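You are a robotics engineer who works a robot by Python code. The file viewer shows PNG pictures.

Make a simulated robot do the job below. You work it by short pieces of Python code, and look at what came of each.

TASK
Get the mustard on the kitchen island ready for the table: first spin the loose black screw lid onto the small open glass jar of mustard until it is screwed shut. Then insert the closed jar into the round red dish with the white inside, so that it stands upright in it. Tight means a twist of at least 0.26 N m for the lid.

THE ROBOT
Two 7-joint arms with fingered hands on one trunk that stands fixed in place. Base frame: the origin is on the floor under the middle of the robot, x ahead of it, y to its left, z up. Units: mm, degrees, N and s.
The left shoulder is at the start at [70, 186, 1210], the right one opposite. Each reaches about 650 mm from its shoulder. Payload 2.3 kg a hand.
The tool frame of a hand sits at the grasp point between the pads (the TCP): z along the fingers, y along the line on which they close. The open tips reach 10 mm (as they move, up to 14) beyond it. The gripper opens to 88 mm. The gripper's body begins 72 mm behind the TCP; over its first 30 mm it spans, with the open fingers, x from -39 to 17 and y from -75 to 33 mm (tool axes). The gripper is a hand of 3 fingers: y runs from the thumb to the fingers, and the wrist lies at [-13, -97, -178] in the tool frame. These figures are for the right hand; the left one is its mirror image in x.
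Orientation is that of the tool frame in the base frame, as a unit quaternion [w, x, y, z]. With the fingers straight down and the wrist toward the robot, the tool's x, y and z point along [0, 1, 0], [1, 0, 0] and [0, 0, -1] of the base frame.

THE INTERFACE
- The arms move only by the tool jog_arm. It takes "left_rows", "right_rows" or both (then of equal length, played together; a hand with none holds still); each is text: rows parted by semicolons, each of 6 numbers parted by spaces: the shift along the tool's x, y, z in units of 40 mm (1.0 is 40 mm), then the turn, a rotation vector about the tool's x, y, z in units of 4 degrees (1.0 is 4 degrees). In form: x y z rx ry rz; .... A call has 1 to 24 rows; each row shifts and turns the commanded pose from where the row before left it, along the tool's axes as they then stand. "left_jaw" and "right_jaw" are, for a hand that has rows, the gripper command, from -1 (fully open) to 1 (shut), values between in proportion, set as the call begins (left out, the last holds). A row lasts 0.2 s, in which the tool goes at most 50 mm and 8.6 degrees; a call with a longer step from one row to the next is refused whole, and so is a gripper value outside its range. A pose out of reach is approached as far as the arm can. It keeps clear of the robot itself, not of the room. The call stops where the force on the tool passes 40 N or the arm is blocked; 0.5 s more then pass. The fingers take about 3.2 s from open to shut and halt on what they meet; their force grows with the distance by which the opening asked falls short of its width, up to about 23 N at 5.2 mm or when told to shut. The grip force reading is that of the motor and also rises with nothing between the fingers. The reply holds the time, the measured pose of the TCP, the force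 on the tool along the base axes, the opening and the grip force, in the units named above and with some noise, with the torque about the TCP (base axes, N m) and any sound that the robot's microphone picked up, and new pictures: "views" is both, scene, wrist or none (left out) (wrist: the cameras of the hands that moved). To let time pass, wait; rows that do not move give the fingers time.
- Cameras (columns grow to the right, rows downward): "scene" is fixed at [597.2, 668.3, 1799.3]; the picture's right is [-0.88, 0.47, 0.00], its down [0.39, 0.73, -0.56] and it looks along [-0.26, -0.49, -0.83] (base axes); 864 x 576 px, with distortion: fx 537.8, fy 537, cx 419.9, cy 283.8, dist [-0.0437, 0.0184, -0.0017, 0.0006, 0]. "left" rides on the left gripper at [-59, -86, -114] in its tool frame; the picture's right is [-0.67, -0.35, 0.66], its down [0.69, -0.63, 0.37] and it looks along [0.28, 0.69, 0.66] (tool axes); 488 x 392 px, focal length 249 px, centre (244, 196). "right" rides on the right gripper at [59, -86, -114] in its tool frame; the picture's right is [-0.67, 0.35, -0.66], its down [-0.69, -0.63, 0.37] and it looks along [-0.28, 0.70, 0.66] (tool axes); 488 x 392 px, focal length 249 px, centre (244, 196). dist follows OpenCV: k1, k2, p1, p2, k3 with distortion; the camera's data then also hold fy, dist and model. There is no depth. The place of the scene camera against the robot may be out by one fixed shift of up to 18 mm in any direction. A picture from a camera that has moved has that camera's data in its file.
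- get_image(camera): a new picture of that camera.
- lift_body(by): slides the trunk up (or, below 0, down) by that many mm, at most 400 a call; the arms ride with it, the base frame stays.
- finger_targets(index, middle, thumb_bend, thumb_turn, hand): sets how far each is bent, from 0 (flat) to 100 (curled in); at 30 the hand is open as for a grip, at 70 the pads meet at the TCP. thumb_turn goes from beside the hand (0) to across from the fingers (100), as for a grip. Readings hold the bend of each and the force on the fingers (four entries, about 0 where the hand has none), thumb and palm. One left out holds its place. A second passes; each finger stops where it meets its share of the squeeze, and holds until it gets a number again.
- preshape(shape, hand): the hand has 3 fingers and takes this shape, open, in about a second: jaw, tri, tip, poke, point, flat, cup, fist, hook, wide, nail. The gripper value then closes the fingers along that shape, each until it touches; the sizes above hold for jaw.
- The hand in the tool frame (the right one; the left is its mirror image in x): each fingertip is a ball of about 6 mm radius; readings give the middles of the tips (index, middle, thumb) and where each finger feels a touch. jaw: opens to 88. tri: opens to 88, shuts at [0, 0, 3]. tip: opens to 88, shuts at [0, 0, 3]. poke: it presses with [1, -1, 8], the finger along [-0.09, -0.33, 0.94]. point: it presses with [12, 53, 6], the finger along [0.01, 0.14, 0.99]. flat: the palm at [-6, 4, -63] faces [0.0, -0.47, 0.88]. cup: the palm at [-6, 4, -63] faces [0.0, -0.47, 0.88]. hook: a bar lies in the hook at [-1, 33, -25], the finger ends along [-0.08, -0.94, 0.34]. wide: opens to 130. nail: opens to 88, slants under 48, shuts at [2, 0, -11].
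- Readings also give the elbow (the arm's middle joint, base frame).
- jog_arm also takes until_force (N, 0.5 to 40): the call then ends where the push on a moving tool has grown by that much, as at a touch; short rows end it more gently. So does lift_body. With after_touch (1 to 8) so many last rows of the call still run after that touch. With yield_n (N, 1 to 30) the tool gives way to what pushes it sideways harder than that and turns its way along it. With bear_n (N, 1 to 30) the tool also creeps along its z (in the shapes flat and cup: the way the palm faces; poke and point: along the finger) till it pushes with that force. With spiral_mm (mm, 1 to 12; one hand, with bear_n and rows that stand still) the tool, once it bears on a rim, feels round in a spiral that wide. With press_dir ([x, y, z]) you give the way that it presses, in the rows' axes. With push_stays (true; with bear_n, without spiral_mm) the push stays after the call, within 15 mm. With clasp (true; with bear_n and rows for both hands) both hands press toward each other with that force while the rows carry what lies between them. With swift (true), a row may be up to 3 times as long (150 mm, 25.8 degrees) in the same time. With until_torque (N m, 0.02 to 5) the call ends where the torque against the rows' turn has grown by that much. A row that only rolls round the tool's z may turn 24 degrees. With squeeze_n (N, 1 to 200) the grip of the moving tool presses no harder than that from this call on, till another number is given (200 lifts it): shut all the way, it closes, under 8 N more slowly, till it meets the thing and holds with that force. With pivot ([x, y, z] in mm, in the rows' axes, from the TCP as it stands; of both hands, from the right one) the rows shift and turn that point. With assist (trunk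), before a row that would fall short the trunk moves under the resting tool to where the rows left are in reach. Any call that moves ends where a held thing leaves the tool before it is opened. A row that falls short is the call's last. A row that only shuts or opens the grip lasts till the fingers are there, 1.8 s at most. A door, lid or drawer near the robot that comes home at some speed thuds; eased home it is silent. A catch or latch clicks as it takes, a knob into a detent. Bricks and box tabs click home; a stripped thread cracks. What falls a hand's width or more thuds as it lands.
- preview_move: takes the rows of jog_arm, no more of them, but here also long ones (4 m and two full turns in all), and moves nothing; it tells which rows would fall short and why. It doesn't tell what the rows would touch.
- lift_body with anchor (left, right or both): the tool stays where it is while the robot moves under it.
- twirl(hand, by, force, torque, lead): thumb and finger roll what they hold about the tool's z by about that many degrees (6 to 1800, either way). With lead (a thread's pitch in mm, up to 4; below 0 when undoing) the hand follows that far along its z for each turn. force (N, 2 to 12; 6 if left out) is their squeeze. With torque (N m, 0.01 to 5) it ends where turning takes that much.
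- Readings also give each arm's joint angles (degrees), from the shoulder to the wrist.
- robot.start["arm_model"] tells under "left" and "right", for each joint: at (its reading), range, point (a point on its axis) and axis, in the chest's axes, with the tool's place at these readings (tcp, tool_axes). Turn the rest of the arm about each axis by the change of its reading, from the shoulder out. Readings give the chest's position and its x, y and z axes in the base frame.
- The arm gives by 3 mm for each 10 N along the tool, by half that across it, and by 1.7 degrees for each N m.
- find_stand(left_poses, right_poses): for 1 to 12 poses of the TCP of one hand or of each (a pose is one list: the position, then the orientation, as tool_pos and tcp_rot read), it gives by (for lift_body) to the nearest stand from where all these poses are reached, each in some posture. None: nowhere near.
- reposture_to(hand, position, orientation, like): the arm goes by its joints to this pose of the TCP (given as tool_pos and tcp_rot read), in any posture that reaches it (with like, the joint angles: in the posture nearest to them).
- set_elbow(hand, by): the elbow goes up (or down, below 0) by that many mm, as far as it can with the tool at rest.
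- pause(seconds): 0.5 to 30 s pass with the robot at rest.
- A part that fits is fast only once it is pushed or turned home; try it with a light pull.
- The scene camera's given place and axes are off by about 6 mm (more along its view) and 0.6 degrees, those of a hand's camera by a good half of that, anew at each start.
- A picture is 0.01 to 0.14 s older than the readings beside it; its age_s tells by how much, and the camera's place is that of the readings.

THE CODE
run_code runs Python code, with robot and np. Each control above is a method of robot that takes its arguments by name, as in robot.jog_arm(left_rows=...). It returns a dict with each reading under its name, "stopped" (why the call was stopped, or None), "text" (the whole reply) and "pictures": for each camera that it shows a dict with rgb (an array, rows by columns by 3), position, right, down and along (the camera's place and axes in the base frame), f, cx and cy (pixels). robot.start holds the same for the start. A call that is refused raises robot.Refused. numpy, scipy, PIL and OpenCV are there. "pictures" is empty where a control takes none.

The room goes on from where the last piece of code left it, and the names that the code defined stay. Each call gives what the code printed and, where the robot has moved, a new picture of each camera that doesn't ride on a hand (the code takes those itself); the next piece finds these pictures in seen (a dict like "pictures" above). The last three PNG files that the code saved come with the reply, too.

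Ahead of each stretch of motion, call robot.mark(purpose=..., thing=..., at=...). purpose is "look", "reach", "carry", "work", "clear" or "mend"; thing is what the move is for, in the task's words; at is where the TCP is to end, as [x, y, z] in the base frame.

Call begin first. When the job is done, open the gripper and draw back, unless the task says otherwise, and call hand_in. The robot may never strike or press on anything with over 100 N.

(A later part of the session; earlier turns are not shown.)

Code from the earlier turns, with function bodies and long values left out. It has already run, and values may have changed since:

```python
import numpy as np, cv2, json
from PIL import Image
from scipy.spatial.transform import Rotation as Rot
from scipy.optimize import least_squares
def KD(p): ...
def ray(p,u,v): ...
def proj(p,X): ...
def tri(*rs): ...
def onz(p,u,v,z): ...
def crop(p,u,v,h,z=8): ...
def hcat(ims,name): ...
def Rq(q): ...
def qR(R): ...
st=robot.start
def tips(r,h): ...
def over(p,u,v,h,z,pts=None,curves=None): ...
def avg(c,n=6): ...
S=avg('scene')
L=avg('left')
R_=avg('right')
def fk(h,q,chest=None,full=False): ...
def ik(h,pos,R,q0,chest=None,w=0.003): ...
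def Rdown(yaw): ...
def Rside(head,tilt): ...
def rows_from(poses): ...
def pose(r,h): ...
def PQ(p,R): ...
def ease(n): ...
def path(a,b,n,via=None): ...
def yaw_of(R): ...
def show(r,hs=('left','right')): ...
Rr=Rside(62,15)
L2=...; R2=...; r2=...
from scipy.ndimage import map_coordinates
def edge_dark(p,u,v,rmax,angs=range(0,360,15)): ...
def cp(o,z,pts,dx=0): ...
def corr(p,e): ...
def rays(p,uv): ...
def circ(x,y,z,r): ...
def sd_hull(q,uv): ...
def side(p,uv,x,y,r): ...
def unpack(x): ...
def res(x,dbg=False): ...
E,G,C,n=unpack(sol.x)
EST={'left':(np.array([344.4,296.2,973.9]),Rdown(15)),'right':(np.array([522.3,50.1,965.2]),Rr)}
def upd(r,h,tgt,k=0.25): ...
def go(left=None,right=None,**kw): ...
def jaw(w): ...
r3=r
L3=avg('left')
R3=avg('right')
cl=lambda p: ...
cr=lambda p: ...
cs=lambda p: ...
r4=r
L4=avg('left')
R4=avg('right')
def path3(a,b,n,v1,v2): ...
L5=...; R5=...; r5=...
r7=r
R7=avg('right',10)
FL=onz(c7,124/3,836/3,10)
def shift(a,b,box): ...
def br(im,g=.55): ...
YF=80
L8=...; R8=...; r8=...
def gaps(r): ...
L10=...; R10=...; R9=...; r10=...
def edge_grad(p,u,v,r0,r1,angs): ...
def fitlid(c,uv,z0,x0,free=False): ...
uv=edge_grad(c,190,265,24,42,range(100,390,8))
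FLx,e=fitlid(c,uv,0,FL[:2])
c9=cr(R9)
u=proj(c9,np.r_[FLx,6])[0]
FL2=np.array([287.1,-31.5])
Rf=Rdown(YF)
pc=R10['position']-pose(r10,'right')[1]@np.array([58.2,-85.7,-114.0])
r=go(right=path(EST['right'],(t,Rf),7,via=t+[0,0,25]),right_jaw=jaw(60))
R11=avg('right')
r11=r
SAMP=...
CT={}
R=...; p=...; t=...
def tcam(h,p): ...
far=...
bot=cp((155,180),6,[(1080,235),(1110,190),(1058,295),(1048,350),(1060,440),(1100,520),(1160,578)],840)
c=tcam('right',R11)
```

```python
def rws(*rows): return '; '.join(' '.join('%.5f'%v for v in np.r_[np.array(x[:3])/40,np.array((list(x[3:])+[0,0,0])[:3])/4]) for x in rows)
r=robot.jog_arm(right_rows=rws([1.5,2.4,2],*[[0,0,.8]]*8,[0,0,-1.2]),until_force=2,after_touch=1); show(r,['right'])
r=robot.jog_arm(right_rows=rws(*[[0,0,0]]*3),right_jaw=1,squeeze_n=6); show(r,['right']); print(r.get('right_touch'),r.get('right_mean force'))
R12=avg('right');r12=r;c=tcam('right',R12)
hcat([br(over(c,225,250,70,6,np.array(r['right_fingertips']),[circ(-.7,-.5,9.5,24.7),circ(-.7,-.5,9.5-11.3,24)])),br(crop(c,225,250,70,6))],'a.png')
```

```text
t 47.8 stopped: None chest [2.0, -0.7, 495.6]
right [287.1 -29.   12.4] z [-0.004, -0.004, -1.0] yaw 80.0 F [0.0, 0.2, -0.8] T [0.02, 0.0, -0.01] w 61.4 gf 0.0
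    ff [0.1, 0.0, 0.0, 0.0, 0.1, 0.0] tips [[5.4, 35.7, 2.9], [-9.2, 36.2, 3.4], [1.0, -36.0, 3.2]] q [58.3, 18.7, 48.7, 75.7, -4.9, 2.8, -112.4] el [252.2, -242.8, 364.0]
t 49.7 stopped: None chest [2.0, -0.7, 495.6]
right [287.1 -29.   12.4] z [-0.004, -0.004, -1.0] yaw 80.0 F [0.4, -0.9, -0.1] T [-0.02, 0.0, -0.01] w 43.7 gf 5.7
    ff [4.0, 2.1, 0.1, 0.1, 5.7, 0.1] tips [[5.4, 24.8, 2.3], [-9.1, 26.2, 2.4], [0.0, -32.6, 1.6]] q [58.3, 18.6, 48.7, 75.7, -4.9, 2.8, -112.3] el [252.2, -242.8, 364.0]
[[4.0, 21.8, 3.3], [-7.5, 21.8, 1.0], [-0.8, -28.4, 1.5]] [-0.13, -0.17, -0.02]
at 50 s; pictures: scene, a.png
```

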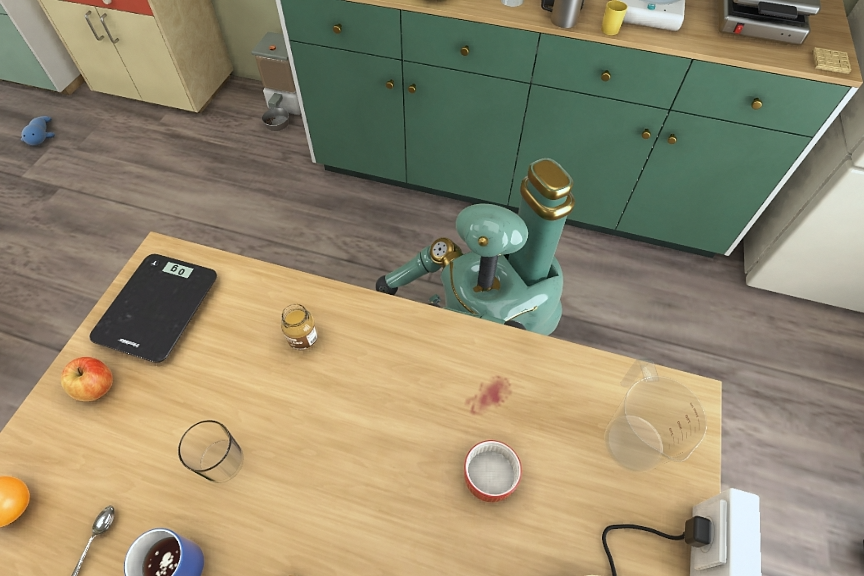

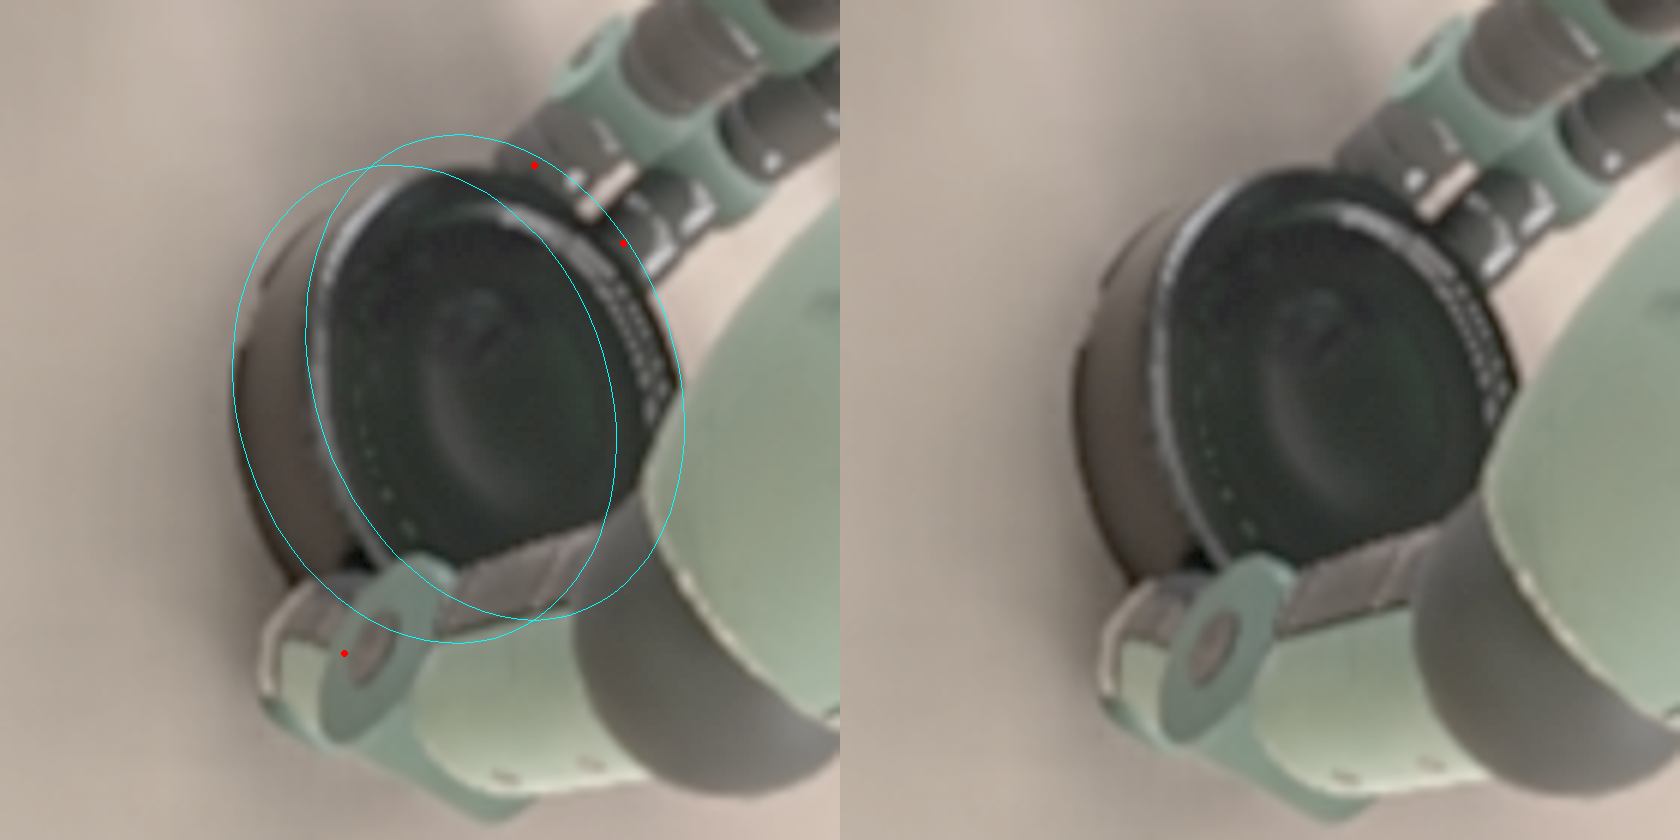

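```python
far=cp((155,180),6,[(1230,186),(1295,168),(1370,187),(1440,238),(1490,305),(1517,375),(1190,218),(1160,285),(1149,360),(1156,440),(1190,515),(1222,560)],840)
bot=cp((155,180),6,[(1100,288),(1135,238),(1082,350),(1074,410),(1085,490),(1125,570)],840)
c=tcam('right',R12)
for zb in (6,7.5,9,10.5,12):
    f=lambda x: np.r_[sd_hull(proj(c,circ(x[0],x[1],zb-x[3],x[2])),far),sd_hull(proj(c,circ(x[0],x[1],zb,x[2]+.7)),bot)]
    s=least_squares(f,[0,0,24,12]); print(zb,s.x,np.sqrt(np.mean(s.fun**2)))
print(R11['position'],R12['position'])
for rr in (r10,r11,r12): print(fk('right',rr['right_joint angles'],np.array(rr['chest position']))[0], rr['right_tool_pos'])
print(shift(R11,R12,(0,60,190,230)))
```

```text
6 [-0.35 -5.68 22.74 11.24] 0.4207179444455378
7.5 [-1.08 -4.67 23.03 11.4 ] 0.42021217771448643
9 [-1.81 -3.66 23.32 11.56] 0.41973437487834625
10.5 [-2.54 -2.65 23.61 11.72] 0.4192829850520388
12 [-3.28 -1.64 23.9  11.87] 0.41885655440511677
[ 215.15 -104.9   129.13] [ 213.7 -103.1  124.8]
[283.84 -28.18  67.49] [284.2, -28.1, 64.4]
[287.95 -31.52  17.64] [288.6, -31.4, 15.4]
[286.17 -27.89  14.33] [287.1, -29.0, 12.4]
(0.997, array([2.61, 2.7 ], dtype=float32))
at 50 s; pictures: none, as the robot has not moved
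```

```python
r=robot.jog_arm(right_rows=rws([0,0,0],[0,0,0],[-1.3,-1.0,1.0]),right_jaw=jaw(55)); show(r,['right'])
r=robot.jog_arm(right_rows=rws(*[[0,0,0]]*5),bear_n=3); show(r,['right']); print(r['text'].split('chest axes')[1])
r=robot.jog_arm(right_rows=rws(*[[0,0,0]]*5),right_jaw=1,squeeze_n=5,bear_n=3); show(r,['right']); print(r.get('right_touch'),r.get('right_mean force')); print(r['text'].split('chest axes')[1])
R13=avg('right');r13=r;c=tcam('right',R13); print(R13['position'])
hcat([br(crop(R12,225,250,70,6)),br(crop(c,225,250,70,6))],'a.png')
```

```text
t 53.9 stopped: None chest [2.0, -0.7, 495.6]
right [289.3 -28.   11.2] z [-0.004, -0.004, -1.0] yaw 80.0 F [-0.4, 0.4, 0.2] T [0.0, 0.0, -0.02] w 54.2 gf 0.0
    ff [0.0, 0.0, 0.0, 0.0, 0.0, 0.1] tips [[5.1, 32.7, 3.2], [-9.0, 33.3, 3.1], [0.1, -34.8, 2.0]] q [58.1, 18.5, 48.9, 74.8, -5.0, 2.1, -112.3] el [249.0, -242.1, 365.2]
t 55.4 stopped: None chest [1.7, -0.7, 495.6]
right [288.9 -28.4   9.7] z [-0.004, 0.0, -1.0] yaw 80.0 F [-0.2, 0.2, 3.3] T [0.11, -0.09, -0.03] w 53.9 gf 0.1
    ff [0.0, 3.8, 0.0, 0.1, 0.1, 0.0] tips [[5.1, 32.7, 3.2], [-9.8, 32.8, 2.7], [0.1, -34.8, 2.0]] q [57.5, 18.7, 49.5, 74.5, -5.4, 1.9, -112.6] el [249.0, -243.4, 361.2]
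: [[1.0, -0.0001, -0.003], [0.0001, 1.0, 0.0002], [0.003, -0.0002, 1.0]]
t 57.8 stopped: None chest [1.7, -0.7, 495.6]
right [288.7 -28.2   9.4] z [-0.006, -0.003, -1.0] yaw 80.1 F [-0.7, 1.2, 4.4] T [-0.02, -0.01, 0.02] w 45.2 gf 5.0
    ff [4.0, 2.5, 0.1, 0.0, 6.4, 0.0] tips [[4.2, 28.0, 2.6], [-9.9, 27.6, 3.8], [0.3, -30.3, 3.0]] q [57.7, 18.4, 49.0, 74.3, -5.2, 1.9, -112.3] el [250.5, -241.8, 361.3]
[[5.6, 26.2, 4.7], [-7.7, 25.2, 5.5], [0.6, -28.4, 5.0]] [-0.16, 0.7, 2.39]
: [[1.0, 0.0, -0.0031], [0.0, 1.0, 0.0001], [0.0031, -0.0001, 1.0]]
[ 215.7 -103.6  123.3]
at 58 s; pictures: scene, a.png
```

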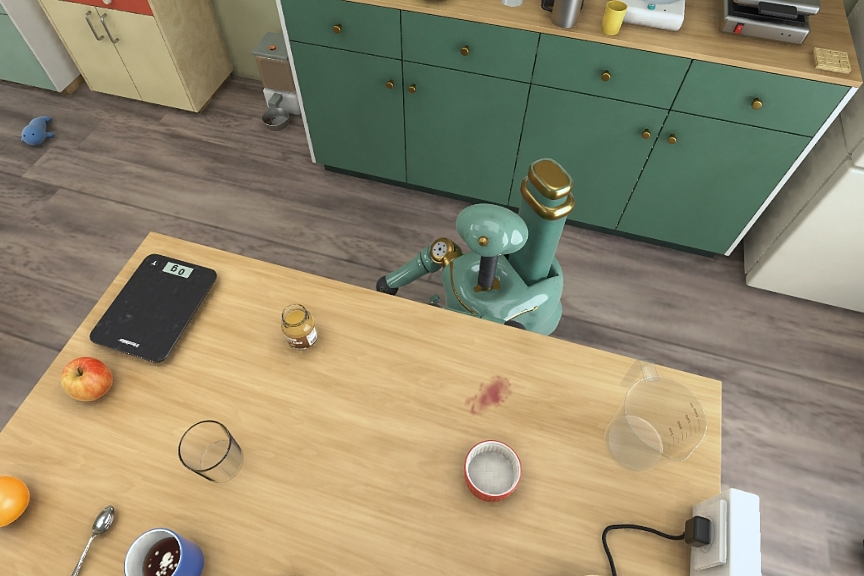

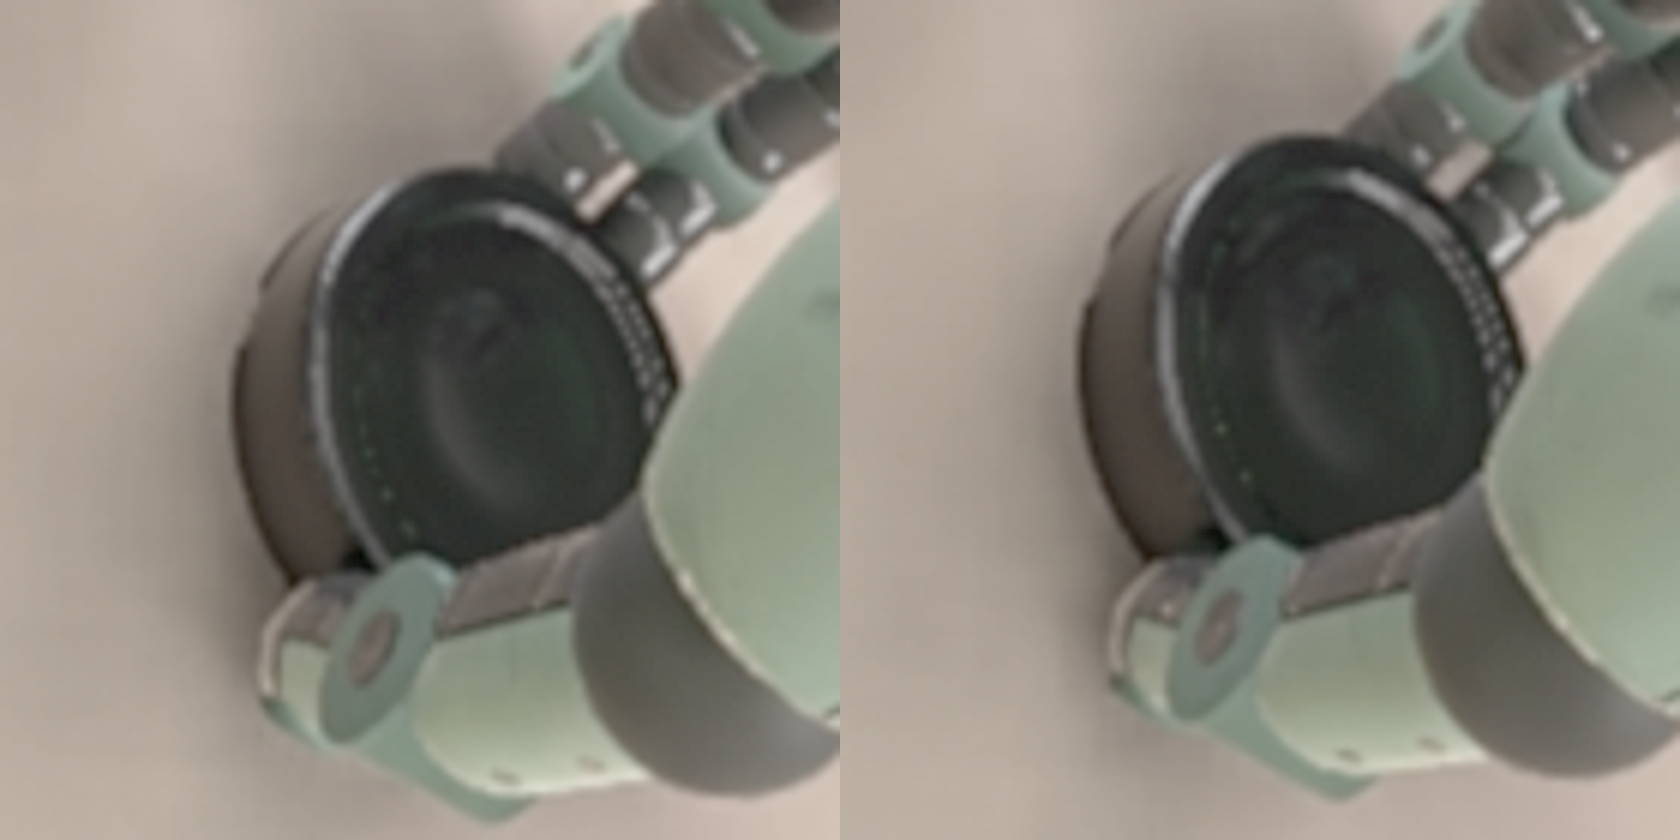

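```python
robot.mark(purpose='mend',thing='black screw lid',at=[288,-28,22])
r=robot.jog_arm(right_rows=rws([0,0,-2],[0,0,-3],[0,0,-4],[0,0,-4])); show(r,['right']); print(r.get('right_touch'))
Ra=avg('right')
r=robot.pause(seconds=2.5); show(r,['right']); print(r.get('right_touch'))
Rb=avg('right')
box=(200,200,262,268)
print(shift(R13,Ra,box),shift(Ra,Rb,box))
hcat([br(crop(x,230,250,58,5)) for x in (R13,Ra,Rb)],'a.png')
```

```text
t 59.6 stopped: None chest [2.0, -0.7, 495.6]
right [287.2 -29.3  21.6] z [-0.004, -0.004, -1.0] yaw 80.0 F [-0.1, -0.1, 0.0] T [-0.01, 0.03, -0.03] w 45.2 gf 5.1
    ff [2.8, 1.7, 0.1, 0.1, 4.5, 0.0] tips [[4.2, 28.0, 2.6], [-9.9, 27.6, 3.8], [0.3, -30.3, 3.0]] q [61.0, 19.5, 47.4, 79.2, -4.5, 4.0, -111.4] el [253.7, -244.6, 372.3]
[[4.5, 24.7, 2.9], [-8.4, 23.8, 2.4], [0.3, -24.9, 1.8]]
t 62.7 stopped: None chest [2.0, -0.7, 495.6]
right [287.2 -29.   21.6] z [-0.004, -0.004, -1.0] yaw 80.1 F [-0.2, 0.6, 0.8] T [-0.03, 0.0, -0.04] w 45.2 gf 5.2
    ff [2.8, 1.7, 0.1, 0.0, 4.5, 0.1] tips [[4.2, 28.0, 2.6], [-9.9, 27.6, 3.8], [0.3, -30.3, 3.0]] q [61.0, 19.4, 47.4, 79.1, -4.5, 3.9, -111.4] el [253.7, -244.6, 372.3]
[[4.8, 24.0, 2.8], [-7.7, 23.7, 2.7], [0.0, -25.3, 2.5]]
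(0.979, array([-0.12,  0.12], dtype=float32)) (1.0, array([0.01, 0.  ], dtype=float32))
at 63 s; pictures: scene, a.png
```

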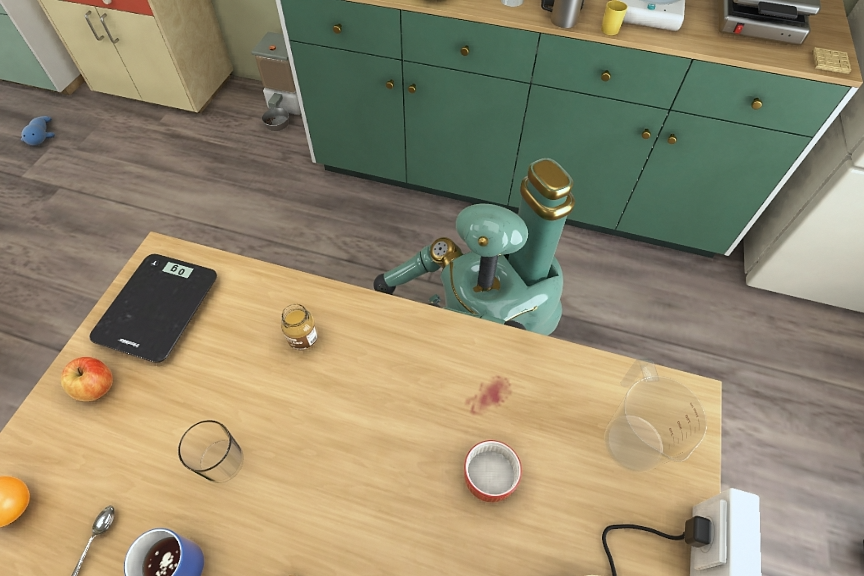

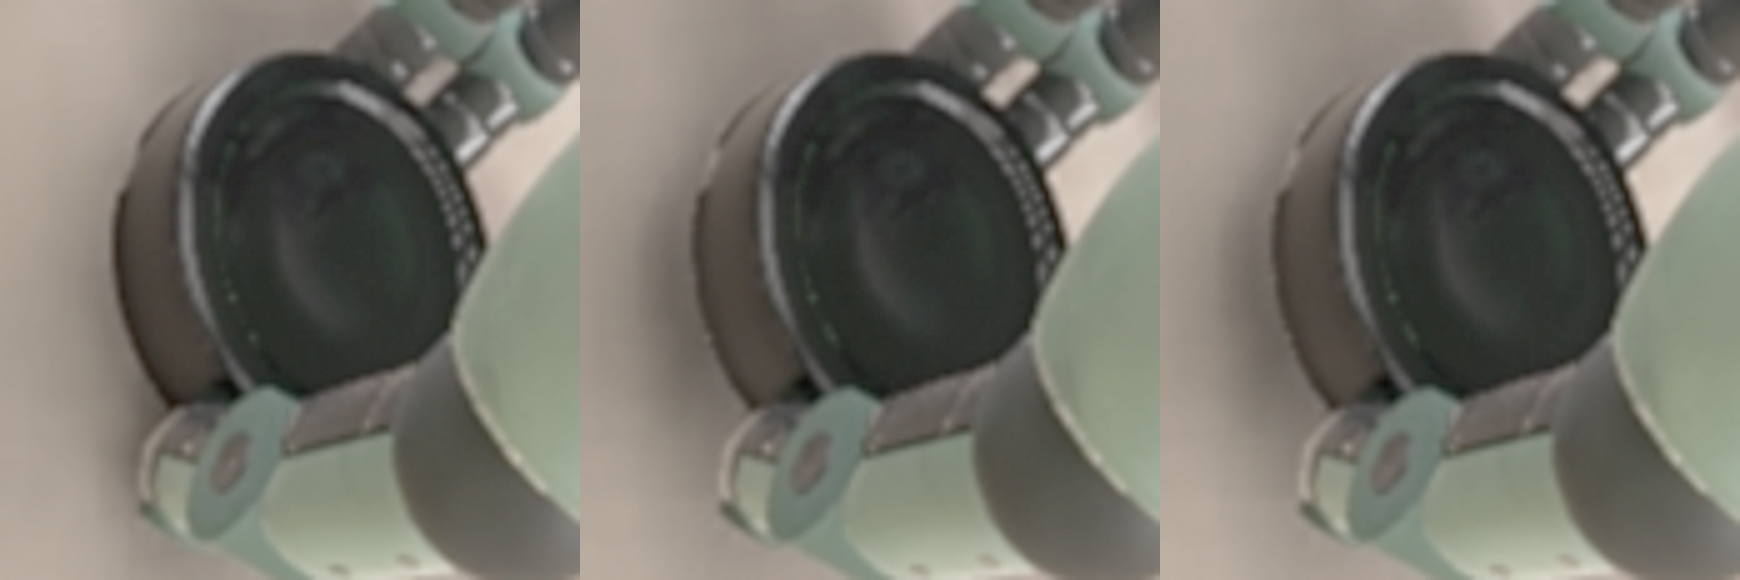

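```python
g=gaps(r); print(g)
robot.mark(purpose='mend',thing='black screw lid (back up to the island)',at=[288,-28,657])
if g['left'].min()>80:
    r=robot.lift_body(by=235); show(r,['right']); g=gaps(r); print(g)
    Rc=avg('right'); sh=shift(Rb,Rc,box); print(sh)
    if not r['stopped'] and g['left'].min()>80 and np.abs(sh[1]).max()<1.5:
        r=robot.lift_body(by=400); show(r); print(r.get('right_touch'))
    Rd=avg('right'); print(shift(Rb,Rd,box))
    hcat([br(crop(x,230,250,58,5)) for x in (Rb,Rc,Rd)],'a.png')
```

```text
{'left': array([209., 171., 146.,  91.,  97., 126., 120., 121.]), 'right': array([396., 434., 410., 344., 306., 239., 212., 167.])}
t 66.6 stopped: None chest [1.8, -0.9, 728.4]
right [288.4 -29.1 256.5] z [-0.004, -0.004, -1.0] yaw 80.1 F [0.1, -0.1, 0.4] T [-0.03, 0.0, 0.0] w 44.7 gf 5.4
    ff [2.9, 1.4, 0.1, 0.0, 4.2, 0.0] tips [[5.7, 29.5, 4.0], [-10.4, 29.1, 2.2], [-0.7, -29.2, 2.0]] q [60.7, 19.8, 48.1, 79.3, 1.9, 4.0, -118.3] el [254.5, -244.9, 608.0]
{'left': array([209., 171., 147.,  91.,  98., 127., 121., 122.]), 'right': array([396., 434., 410., 346., 308., 239., 212., 167.])}
(0.907, array([ 0.75, -0.63], dtype=float32))
t 72.6 stopped: None chest [4.3, 0.5, 1129.5]
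left [ 329.    -1.3 1109.6] z [-0.004, -0.002, -1.0] yaw -35.0 F [-0.4, -0.2, 0.4] T [-0.01, 0.02, 0.0] w 71.8 gf 0.0
    ff [0.0, 0.0, 0.1, 0.0, 0.0, 0.0] tips [[-5.3, 36.0, 5.7], [8.5, 38.6, 3.1], [-0.6, -38.3, 2.8]] q [166.9, 16.3, 50.3, 117.1, -45.5, -35.8, 37.8] el [134.9, 232.0, 1345.7]
right [289.  -28.5 653.9] z [-0.004, -0.004, -1.0] yaw 80.1 F [0.2, 0.3, 0.1] T [-0.02, 0.0, 0.02] w 44.6 gf 4.7
    ff [2.7, 1.6, 0.0, 0.0, 4.5, 0.1] tips [[5.7, 29.5, 4.0], [-9.7, 28.7, 2.4], [-0.3, -29.0, 2.8]] q [60.2, 19.7, 48.2, 79.1, 0.9, 4.2, -117.6] el [254.3, -247.6, 1008.1]
[[6.4, 24.6, 2.5], [-8.1, 24.4, 3.4], [0.9, -25.8, 2.3]]
(0.791, array([ 0.46, -0.71], dtype=float32))
at 73 s; pictures: scene, a.png
```

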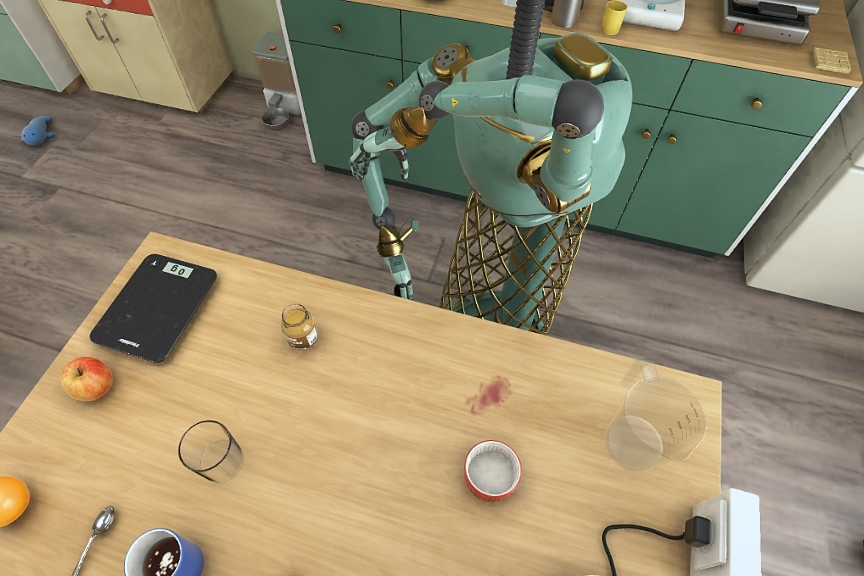

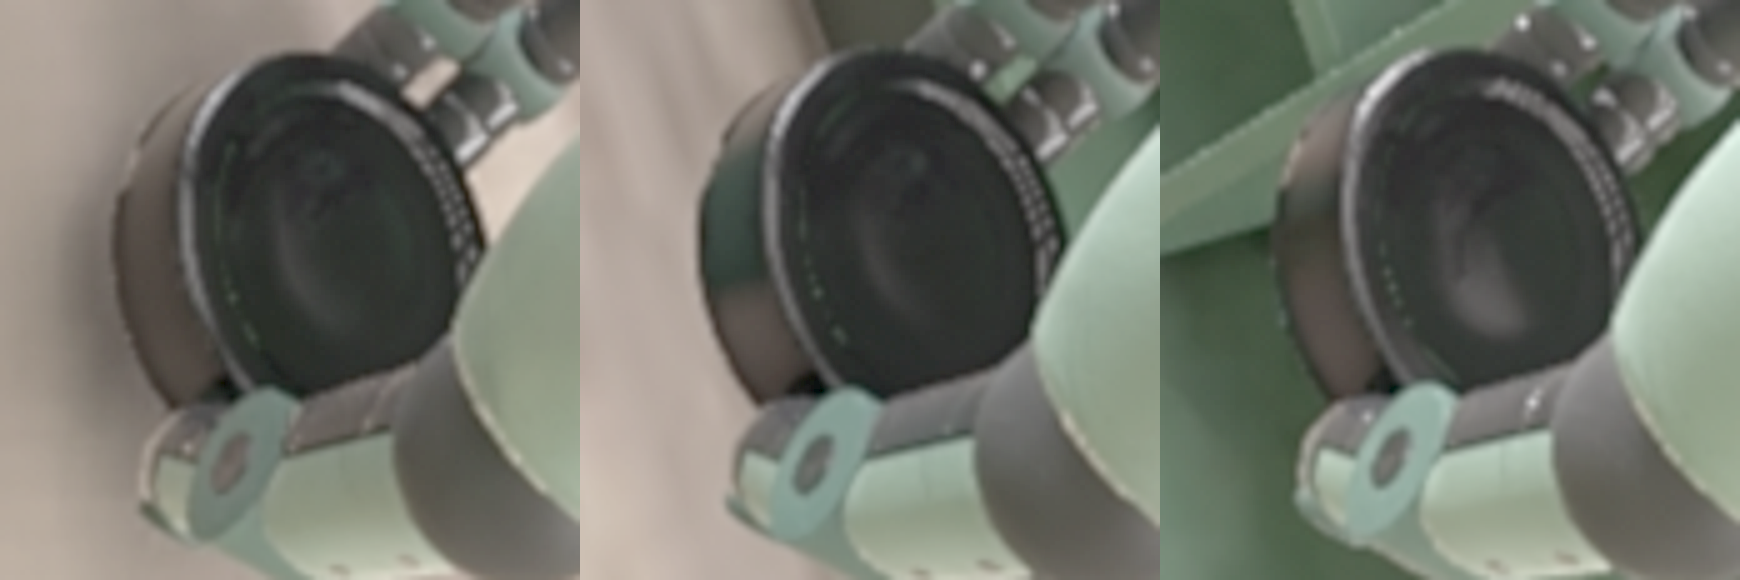

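```python
EST['left']=pose(r,'left'); EST['right']=pose(r,'right')
LID=np.array([422.,190.])
t=np.r_[LID,918.]
rp=path3(EST['right'],(t,Rdown(50)),24,[320,-90,1050],[400,130,1060])
lp=path(EST['left'],(np.array([350,360,1050.]),Rdown(5)),14); lp+= [lp[-1]]*10
for p,R in rp: print(p, round((495-p[0]-p[1])/1.414))
pv=robot.preview_move(left_rows=rows_from(lp),right_rows=rows_from(rp)); print(pv['text'])
```

```text
[289.  -28.5 653.9] 166
[289.8  -30.01 663.92] 166
[291.51 -32.73 683.98] 167
[293.87 -35.54 709.12] 167
[296.5  -37.62 734.29] 167
[299.43 -38.89 759.49] 166
[302.7  -39.23 784.68] 164
[306.34 -38.52 809.81] 161
[310.42 -36.6  834.8 ] 156
[315.   -33.29 859.56] 151
[320.15 -28.33 883.93] 144
[325.95 -21.45 907.68] 135
[332.52 -12.3  930.43] 124
[339.93  -0.5  951.64] 110
[348.25  14.31 970.49] 94
[357.45  32.27 985.84] 74
[367.3   53.09 996.41] 53
[ 377.38   75.85 1001.14] 30
[387.17  99.18 999.68] 6
[396.23 121.72 992.42] -16
[404.27 142.43 980.2 ] -37
[411.15 160.62 963.92] -54
[416.82 175.89 944.47] -69
[420.47 185.82 927.13] -79
[422. 190. 918.] -83
every row is in reach
left fingertips at the last pose, as now bent (base frame): [[386.0, 359.0, 1044.0], [388.0, 373.0, 1047.0], [311.0, 357.0, 1047.0]]
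right fingertips at the last pose, as now bent (base frame): [[435.0, 215.0, 918.0], [447.0, 204.0, 918.0], [403.0, 166.0, 919.0]]
at 75 s; pictures: scene
```

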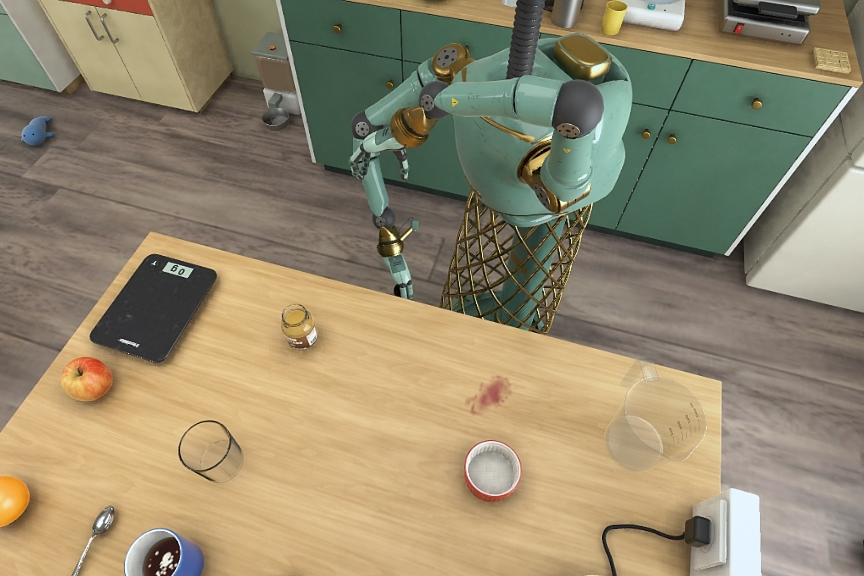

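```python
t=np.r_[LID,915.]
rp=path3(EST['right'],(t,Rdown(50)),24,[305,-100,1030],[390,110,985])
print([(round(p[2]),round((495-p[0]-p[1])/1.414)) for p,R in rp[10:]])
pv=robot.preview_move(left_rows=rows_from(lp),right_rows=rows_from(rp)); print(pv['text'][:80])
if 'fall short' not in pv['text']:
    robot.mark(purpose='mend',thing='black screw lid (set back on the island)',at=[422,190,909])
    r=go(left=lp,right=rp,left_jaw=jaw(66))
    if not r['stopped']:
        r=robot.jog_arm(right_rows=rws([0,0,2],[0,0,1],[0,0,0],[0,0,0]),bear_n=2); show(r,['right'])
    Re=avg('right');Le=avg('left')
    hcat([crop(Re,230,250,70,5),Image.fromarray(Le['rgb']).resize((976,784))],'a.png')
```

```text
[(865, 154), (887, 145), (908, 134), (926, 120), (941, 103), (953, 84), (960, 63), (962, 41), (961, 19), (957, -2), (951, -23), (942, -43), (931, -62), (921, -76), (915, -83)]
every row is in reach
left fingertips at the last pose, as now bent (base frame)
t 83.8 stopped: None chest [4.7, 4.9, 1128.2]
left [ 350.5  360.2 1051.5] z [0.0, -0.006, -1.0] yaw 4.8 F [0.0, -0.2, -0.2] T [0.04, 0.0, -0.01] w 71.8 gf 0.1
    ff [0.0, 0.0, 0.0, 0.0, 0.1, 0.0] tips [[-5.3, 36.0, 5.7], [8.5, 38.6, 3.1], [-0.6, -38.3, 2.8]] q [152.2, 96.6, 60.1, 117.2, -97.5, -87.9, 25.4] el [75.4, 416.3, 1120.2]
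right [419.5 190.  917.4] z [0.008, -0.001, -1.0] yaw 49.7 F [-0.4, 0.7, 0.2] T [0.05, -0.01, 0.0] w 44.6 gf 5.0
    ff [2.7, 1.8, 0.0, 0.0, 4.5, 0.0] tips [[5.7, 29.5, 4.0], [-9.7, 28.7, 2.4], [-0.3, -29.0, 2.8]] q [99.8, -21.9, 63.4, 54.6, 95.2, 37.9, -147.0] el [269.2, -80.4, 1155.9]
t 85.1 stopped: None chest [4.8, 5.0, 1128.2]
right [420.2 190.3 912.2] z [0.006, -0.0, -1.0] yaw 49.6 F [0.0, 0.6, 0.9] T [0.02, 0.0, -0.02] w 44.2 gf 5.3
    ff [2.6, 1.9, 0.0, 0.0, 4.7, 0.0] tips [[5.7, 29.5, 4.0], [-9.7, 28.7, 2.4], [-0.8, -28.5, 2.1]] q [99.0, -22.1, 62.9, 54.2, 94.8, 37.4, -146.9] el [271.8, -82.6, 1149.5]
at 86 s; pictures: scene, a.png
```

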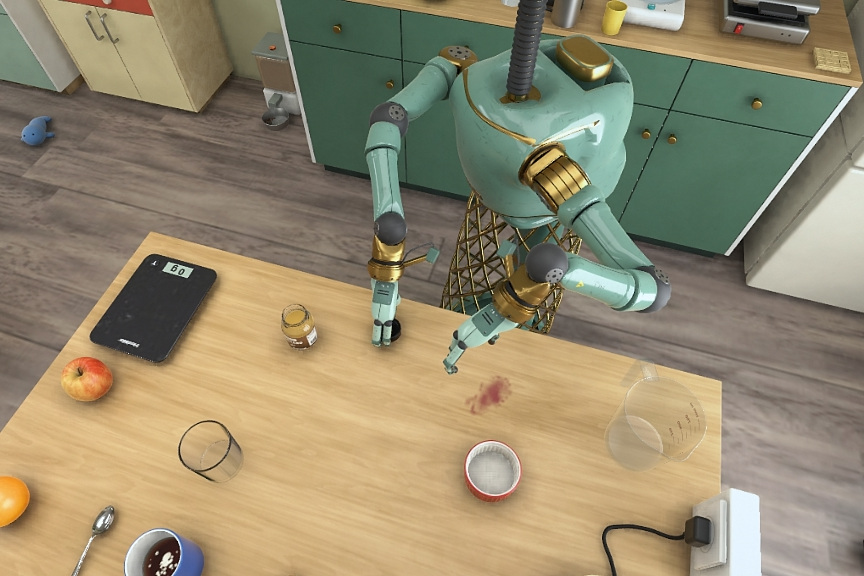

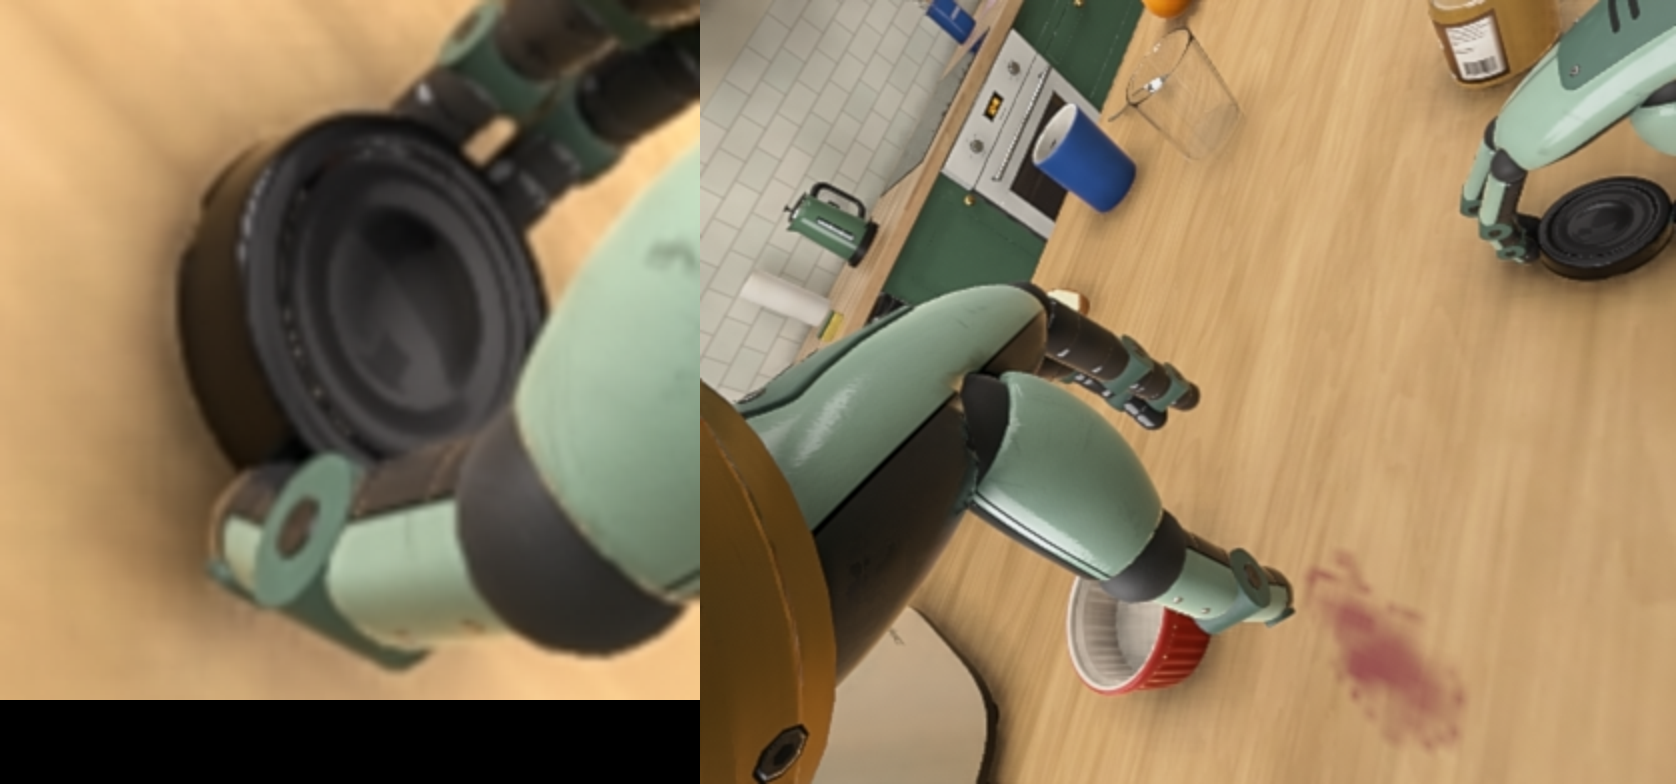

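```python
r=robot.jog_arm(right_rows=rws([0,0,1],*[[0,0,0]]*4),bear_n=2); show(r,['right']); print(r.get('right_mean force'))
if r['right_mean force'][2]>0.5 or r['right_tool_pos'][2]<910.5:
    r=robot.jog_arm(right_rows=rws([0,0,0],[0,0,-.7],[0,0,-.5],[0,0,0]),right_jaw=jaw(70)); show(r,['right'])
c=cs(S)
b=onz(c,635,443,900)
for z in (1020,1050,1080): print(b,onz(c,666,418,z),'handle',onz(c,645,362,z))
Rf2=avg('right');Lf=avg('left');rf=r
hcat([crop(Rf2,230,250,70,5),Image.fromarray(Lf['rgb']).resize((976,784))],'a.png')
```

```text
t 89.5 stopped: None chest [3.0, 3.9, 1130.2]
right [420.4 190.2 909.3] z [0.006, -0.0, -1.0] yaw 49.6 F [-0.5, 1.2, 3.9] T [-0.03, 0.03, -0.04] w 44.4 gf 4.4
    ff [3.0, 3.0, 0.1, 0.1, 7.5, 0.0] tips [[5.7, 29.5, 4.0], [-9.7, 28.7, 2.4], [0.3, -29.0, 3.8]] q [98.3, -22.4, 62.7, 53.5, 94.7, 37.2, -147.2] el [271.3, -80.8, 1149.5]
[0.12, 0.35, 2.02]
t 91.7 stopped: None chest [3.8, 4.4, 1129.8]
right [420.7 190.2 909.1] z [0.008, -0.003, -1.0] yaw 49.5 F [-0.1, -0.3, 0.8] T [0.05, -0.03, -0.02] w 71.6 gf 0.0
    ff [0.0, 0.5, 0.0, 0.0, 0.1, 0.0] tips [[4.6, 39.9, 3.5], [-8.8, 41.0, 3.3], [-0.3, -42.0, 2.8]] q [98.4, -22.4, 62.7, 53.7, 94.6, 37.1, -147.0] el [271.3, -80.8, 1149.5]
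[145.9  580.22 900.  ] [ 139.23  583.64 1020.  ] handle [ 104.86  495.72 1020.  ]
[145.9  580.22 900.  ] [ 156.83  586.67 1050.  ] handle [ 123.77  502.12 1050.  ]
[145.9  580.22 900.  ] [ 174.43  589.7  1080.  ] handle [ 142.69  508.52 1080.  ]
at 93 s; pictures: scene, a.png
```

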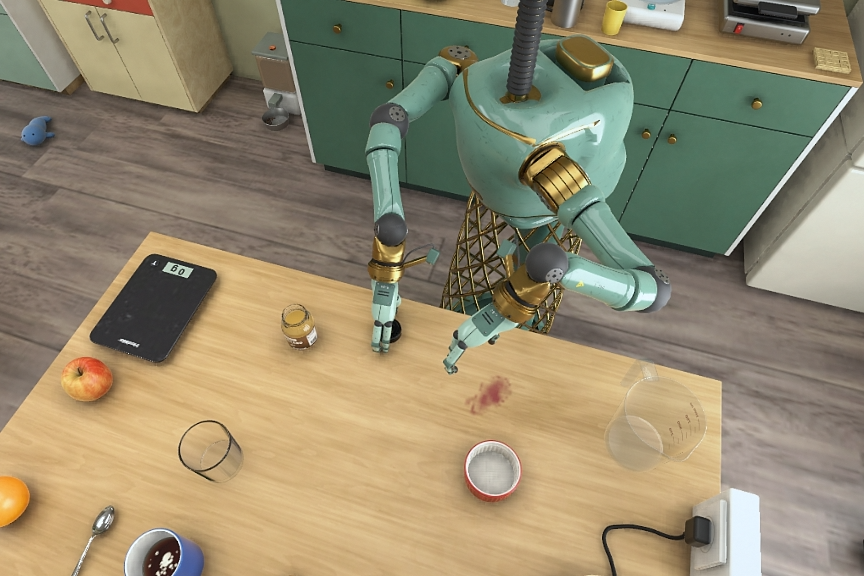

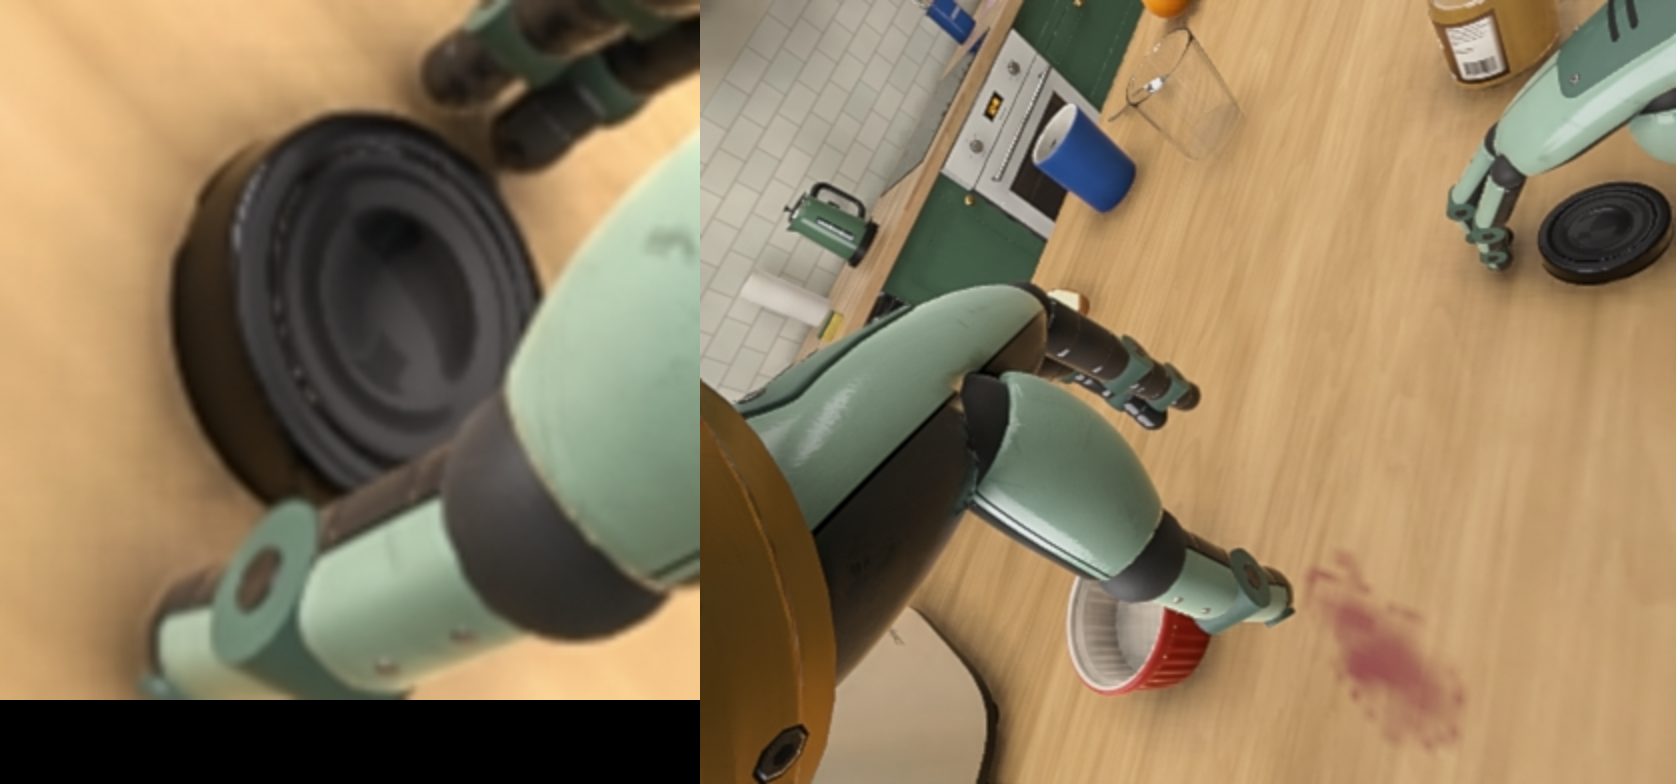

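```python
EST['right']=pose(r,'right'); 
LID=np.array([420.6,190.4]); JAR=np.array([571.5,124.0])
rt=np.r_[JAR,933.]+2*Rr[:,2]
a=EST['right']; b=(a[0]+[0,0,22],a[1])
rp=[a,(a[0]+[0,0,8],a[1]),b]+path3(b,(rt-85*Rr[:,2],Rr),20,b[0]+[0,-20,70],[470,20,1000])[1:]
hp=np.array([[5,55,3],[-9,55,3],[0,-55,2],[0,62,-25],[-39,33,-72],[-39,-75,-72],[-39,-75,-102],[-13,-97,-178]])
print([ (round(min(np.linalg.norm((p+hp@R.T)[:,:2]-JAR,axis=1))),round((p+hp@R.T)[:,2].min())) for p,R in rp])
YL=5
lp=[EST['left']]*10+path(EST['left'],(np.r_[LID,945.],Rdown(YL)),12,via=[400,240,1020])
pv=robot.preview_move(left_rows=rows_from(lp),right_rows=rows_from(rp)); print(pv['text'])
if 'fall short' not in pv['text']:
    robot.mark(purpose='reach',thing='black screw lid (left hand) and mustard jar (right hand)',at=[420.6,190.4,945])
    r=go(left=lp,right=rp,left_jaw=jaw(62),right_jaw=-1)
    L14=avg('left');R14=avg('right');r14=r
    hcat([over(cl(L14),285,250,80,5,tips(r,'left'),[circ(*LID,911.7,24),circ(*LID,900,24.7)]),over(cr(R14),175,255,80,5,None,[circ(*JAR,985,21.6),circ(*JAR,933,30.2),circ(*JAR,902,28)])],'a.png')
```

```text
[(120, 906), (120, 914), (120, 928), (117, 933), (111, 940), (103, 947), (96, 953), (93, 958), (93, 962), (84, 966), (75, 968), (68, 970), (66, 971), (64, 972), (63, 972), (66, 972), (71, 971), (78, 969), (84, 962), (90, 954), (93, 945), (94, 939), (94, 935)]
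every row is in reach
left fingertips at the last pose, as now bent (base frame): [[458.0, 189.0, 939.0], [460.0, 203.0, 942.0], [383.0, 187.0, 942.0]]
right fingertips at the last pose, as now bent (base frame): [[573.0, 38.0, 958.0], [571.0, 34.0, 945.0], [498.0, 75.0, 954.0]]
t 100.2 stopped: None chest [6.1, 1.9, 1129.2]
left [423.  190.3 944.4] z [0.0, -0.006, -1.0] yaw 4.8 F [0.3, -0.3, -0.5] T [-0.01, -0.01, 0.05] w 64.2 gf 0.0
    ff [0.0, 0.0, 0.0, 0.0, 0.0, 0.0] tips [[-5.0, 36.8, 4.5], [9.4, 37.4, 3.1], [-0.5, -38.1, 3.5]] q [122.7, 52.8, 48.9, 123.5, -121.5, -58.8, 85.6] el [207.2, 357.1, 1198.7]
right [535.1  53.9 955.3] z [0.449, 0.853, -0.264] yaw -27.8 F [0.4, 0.4, 0.8] T [-0.02, -0.01, 0.02] w 82.5 gf 0.1
    ff [0.1, 0.0, 0.0, 0.0, 0.1, 0.0] tips [[5.5, 48.5, 2.7], [-9.0, 50.0, 2.4], [0.6, -50.1, 1.8]] q [56.7, 19.8, 101.1, 88.3, -15.6, 42.5, -19.3] el [259.6, -243.8, 1012.8]
at 100 s; pictures: scene, a.png
```

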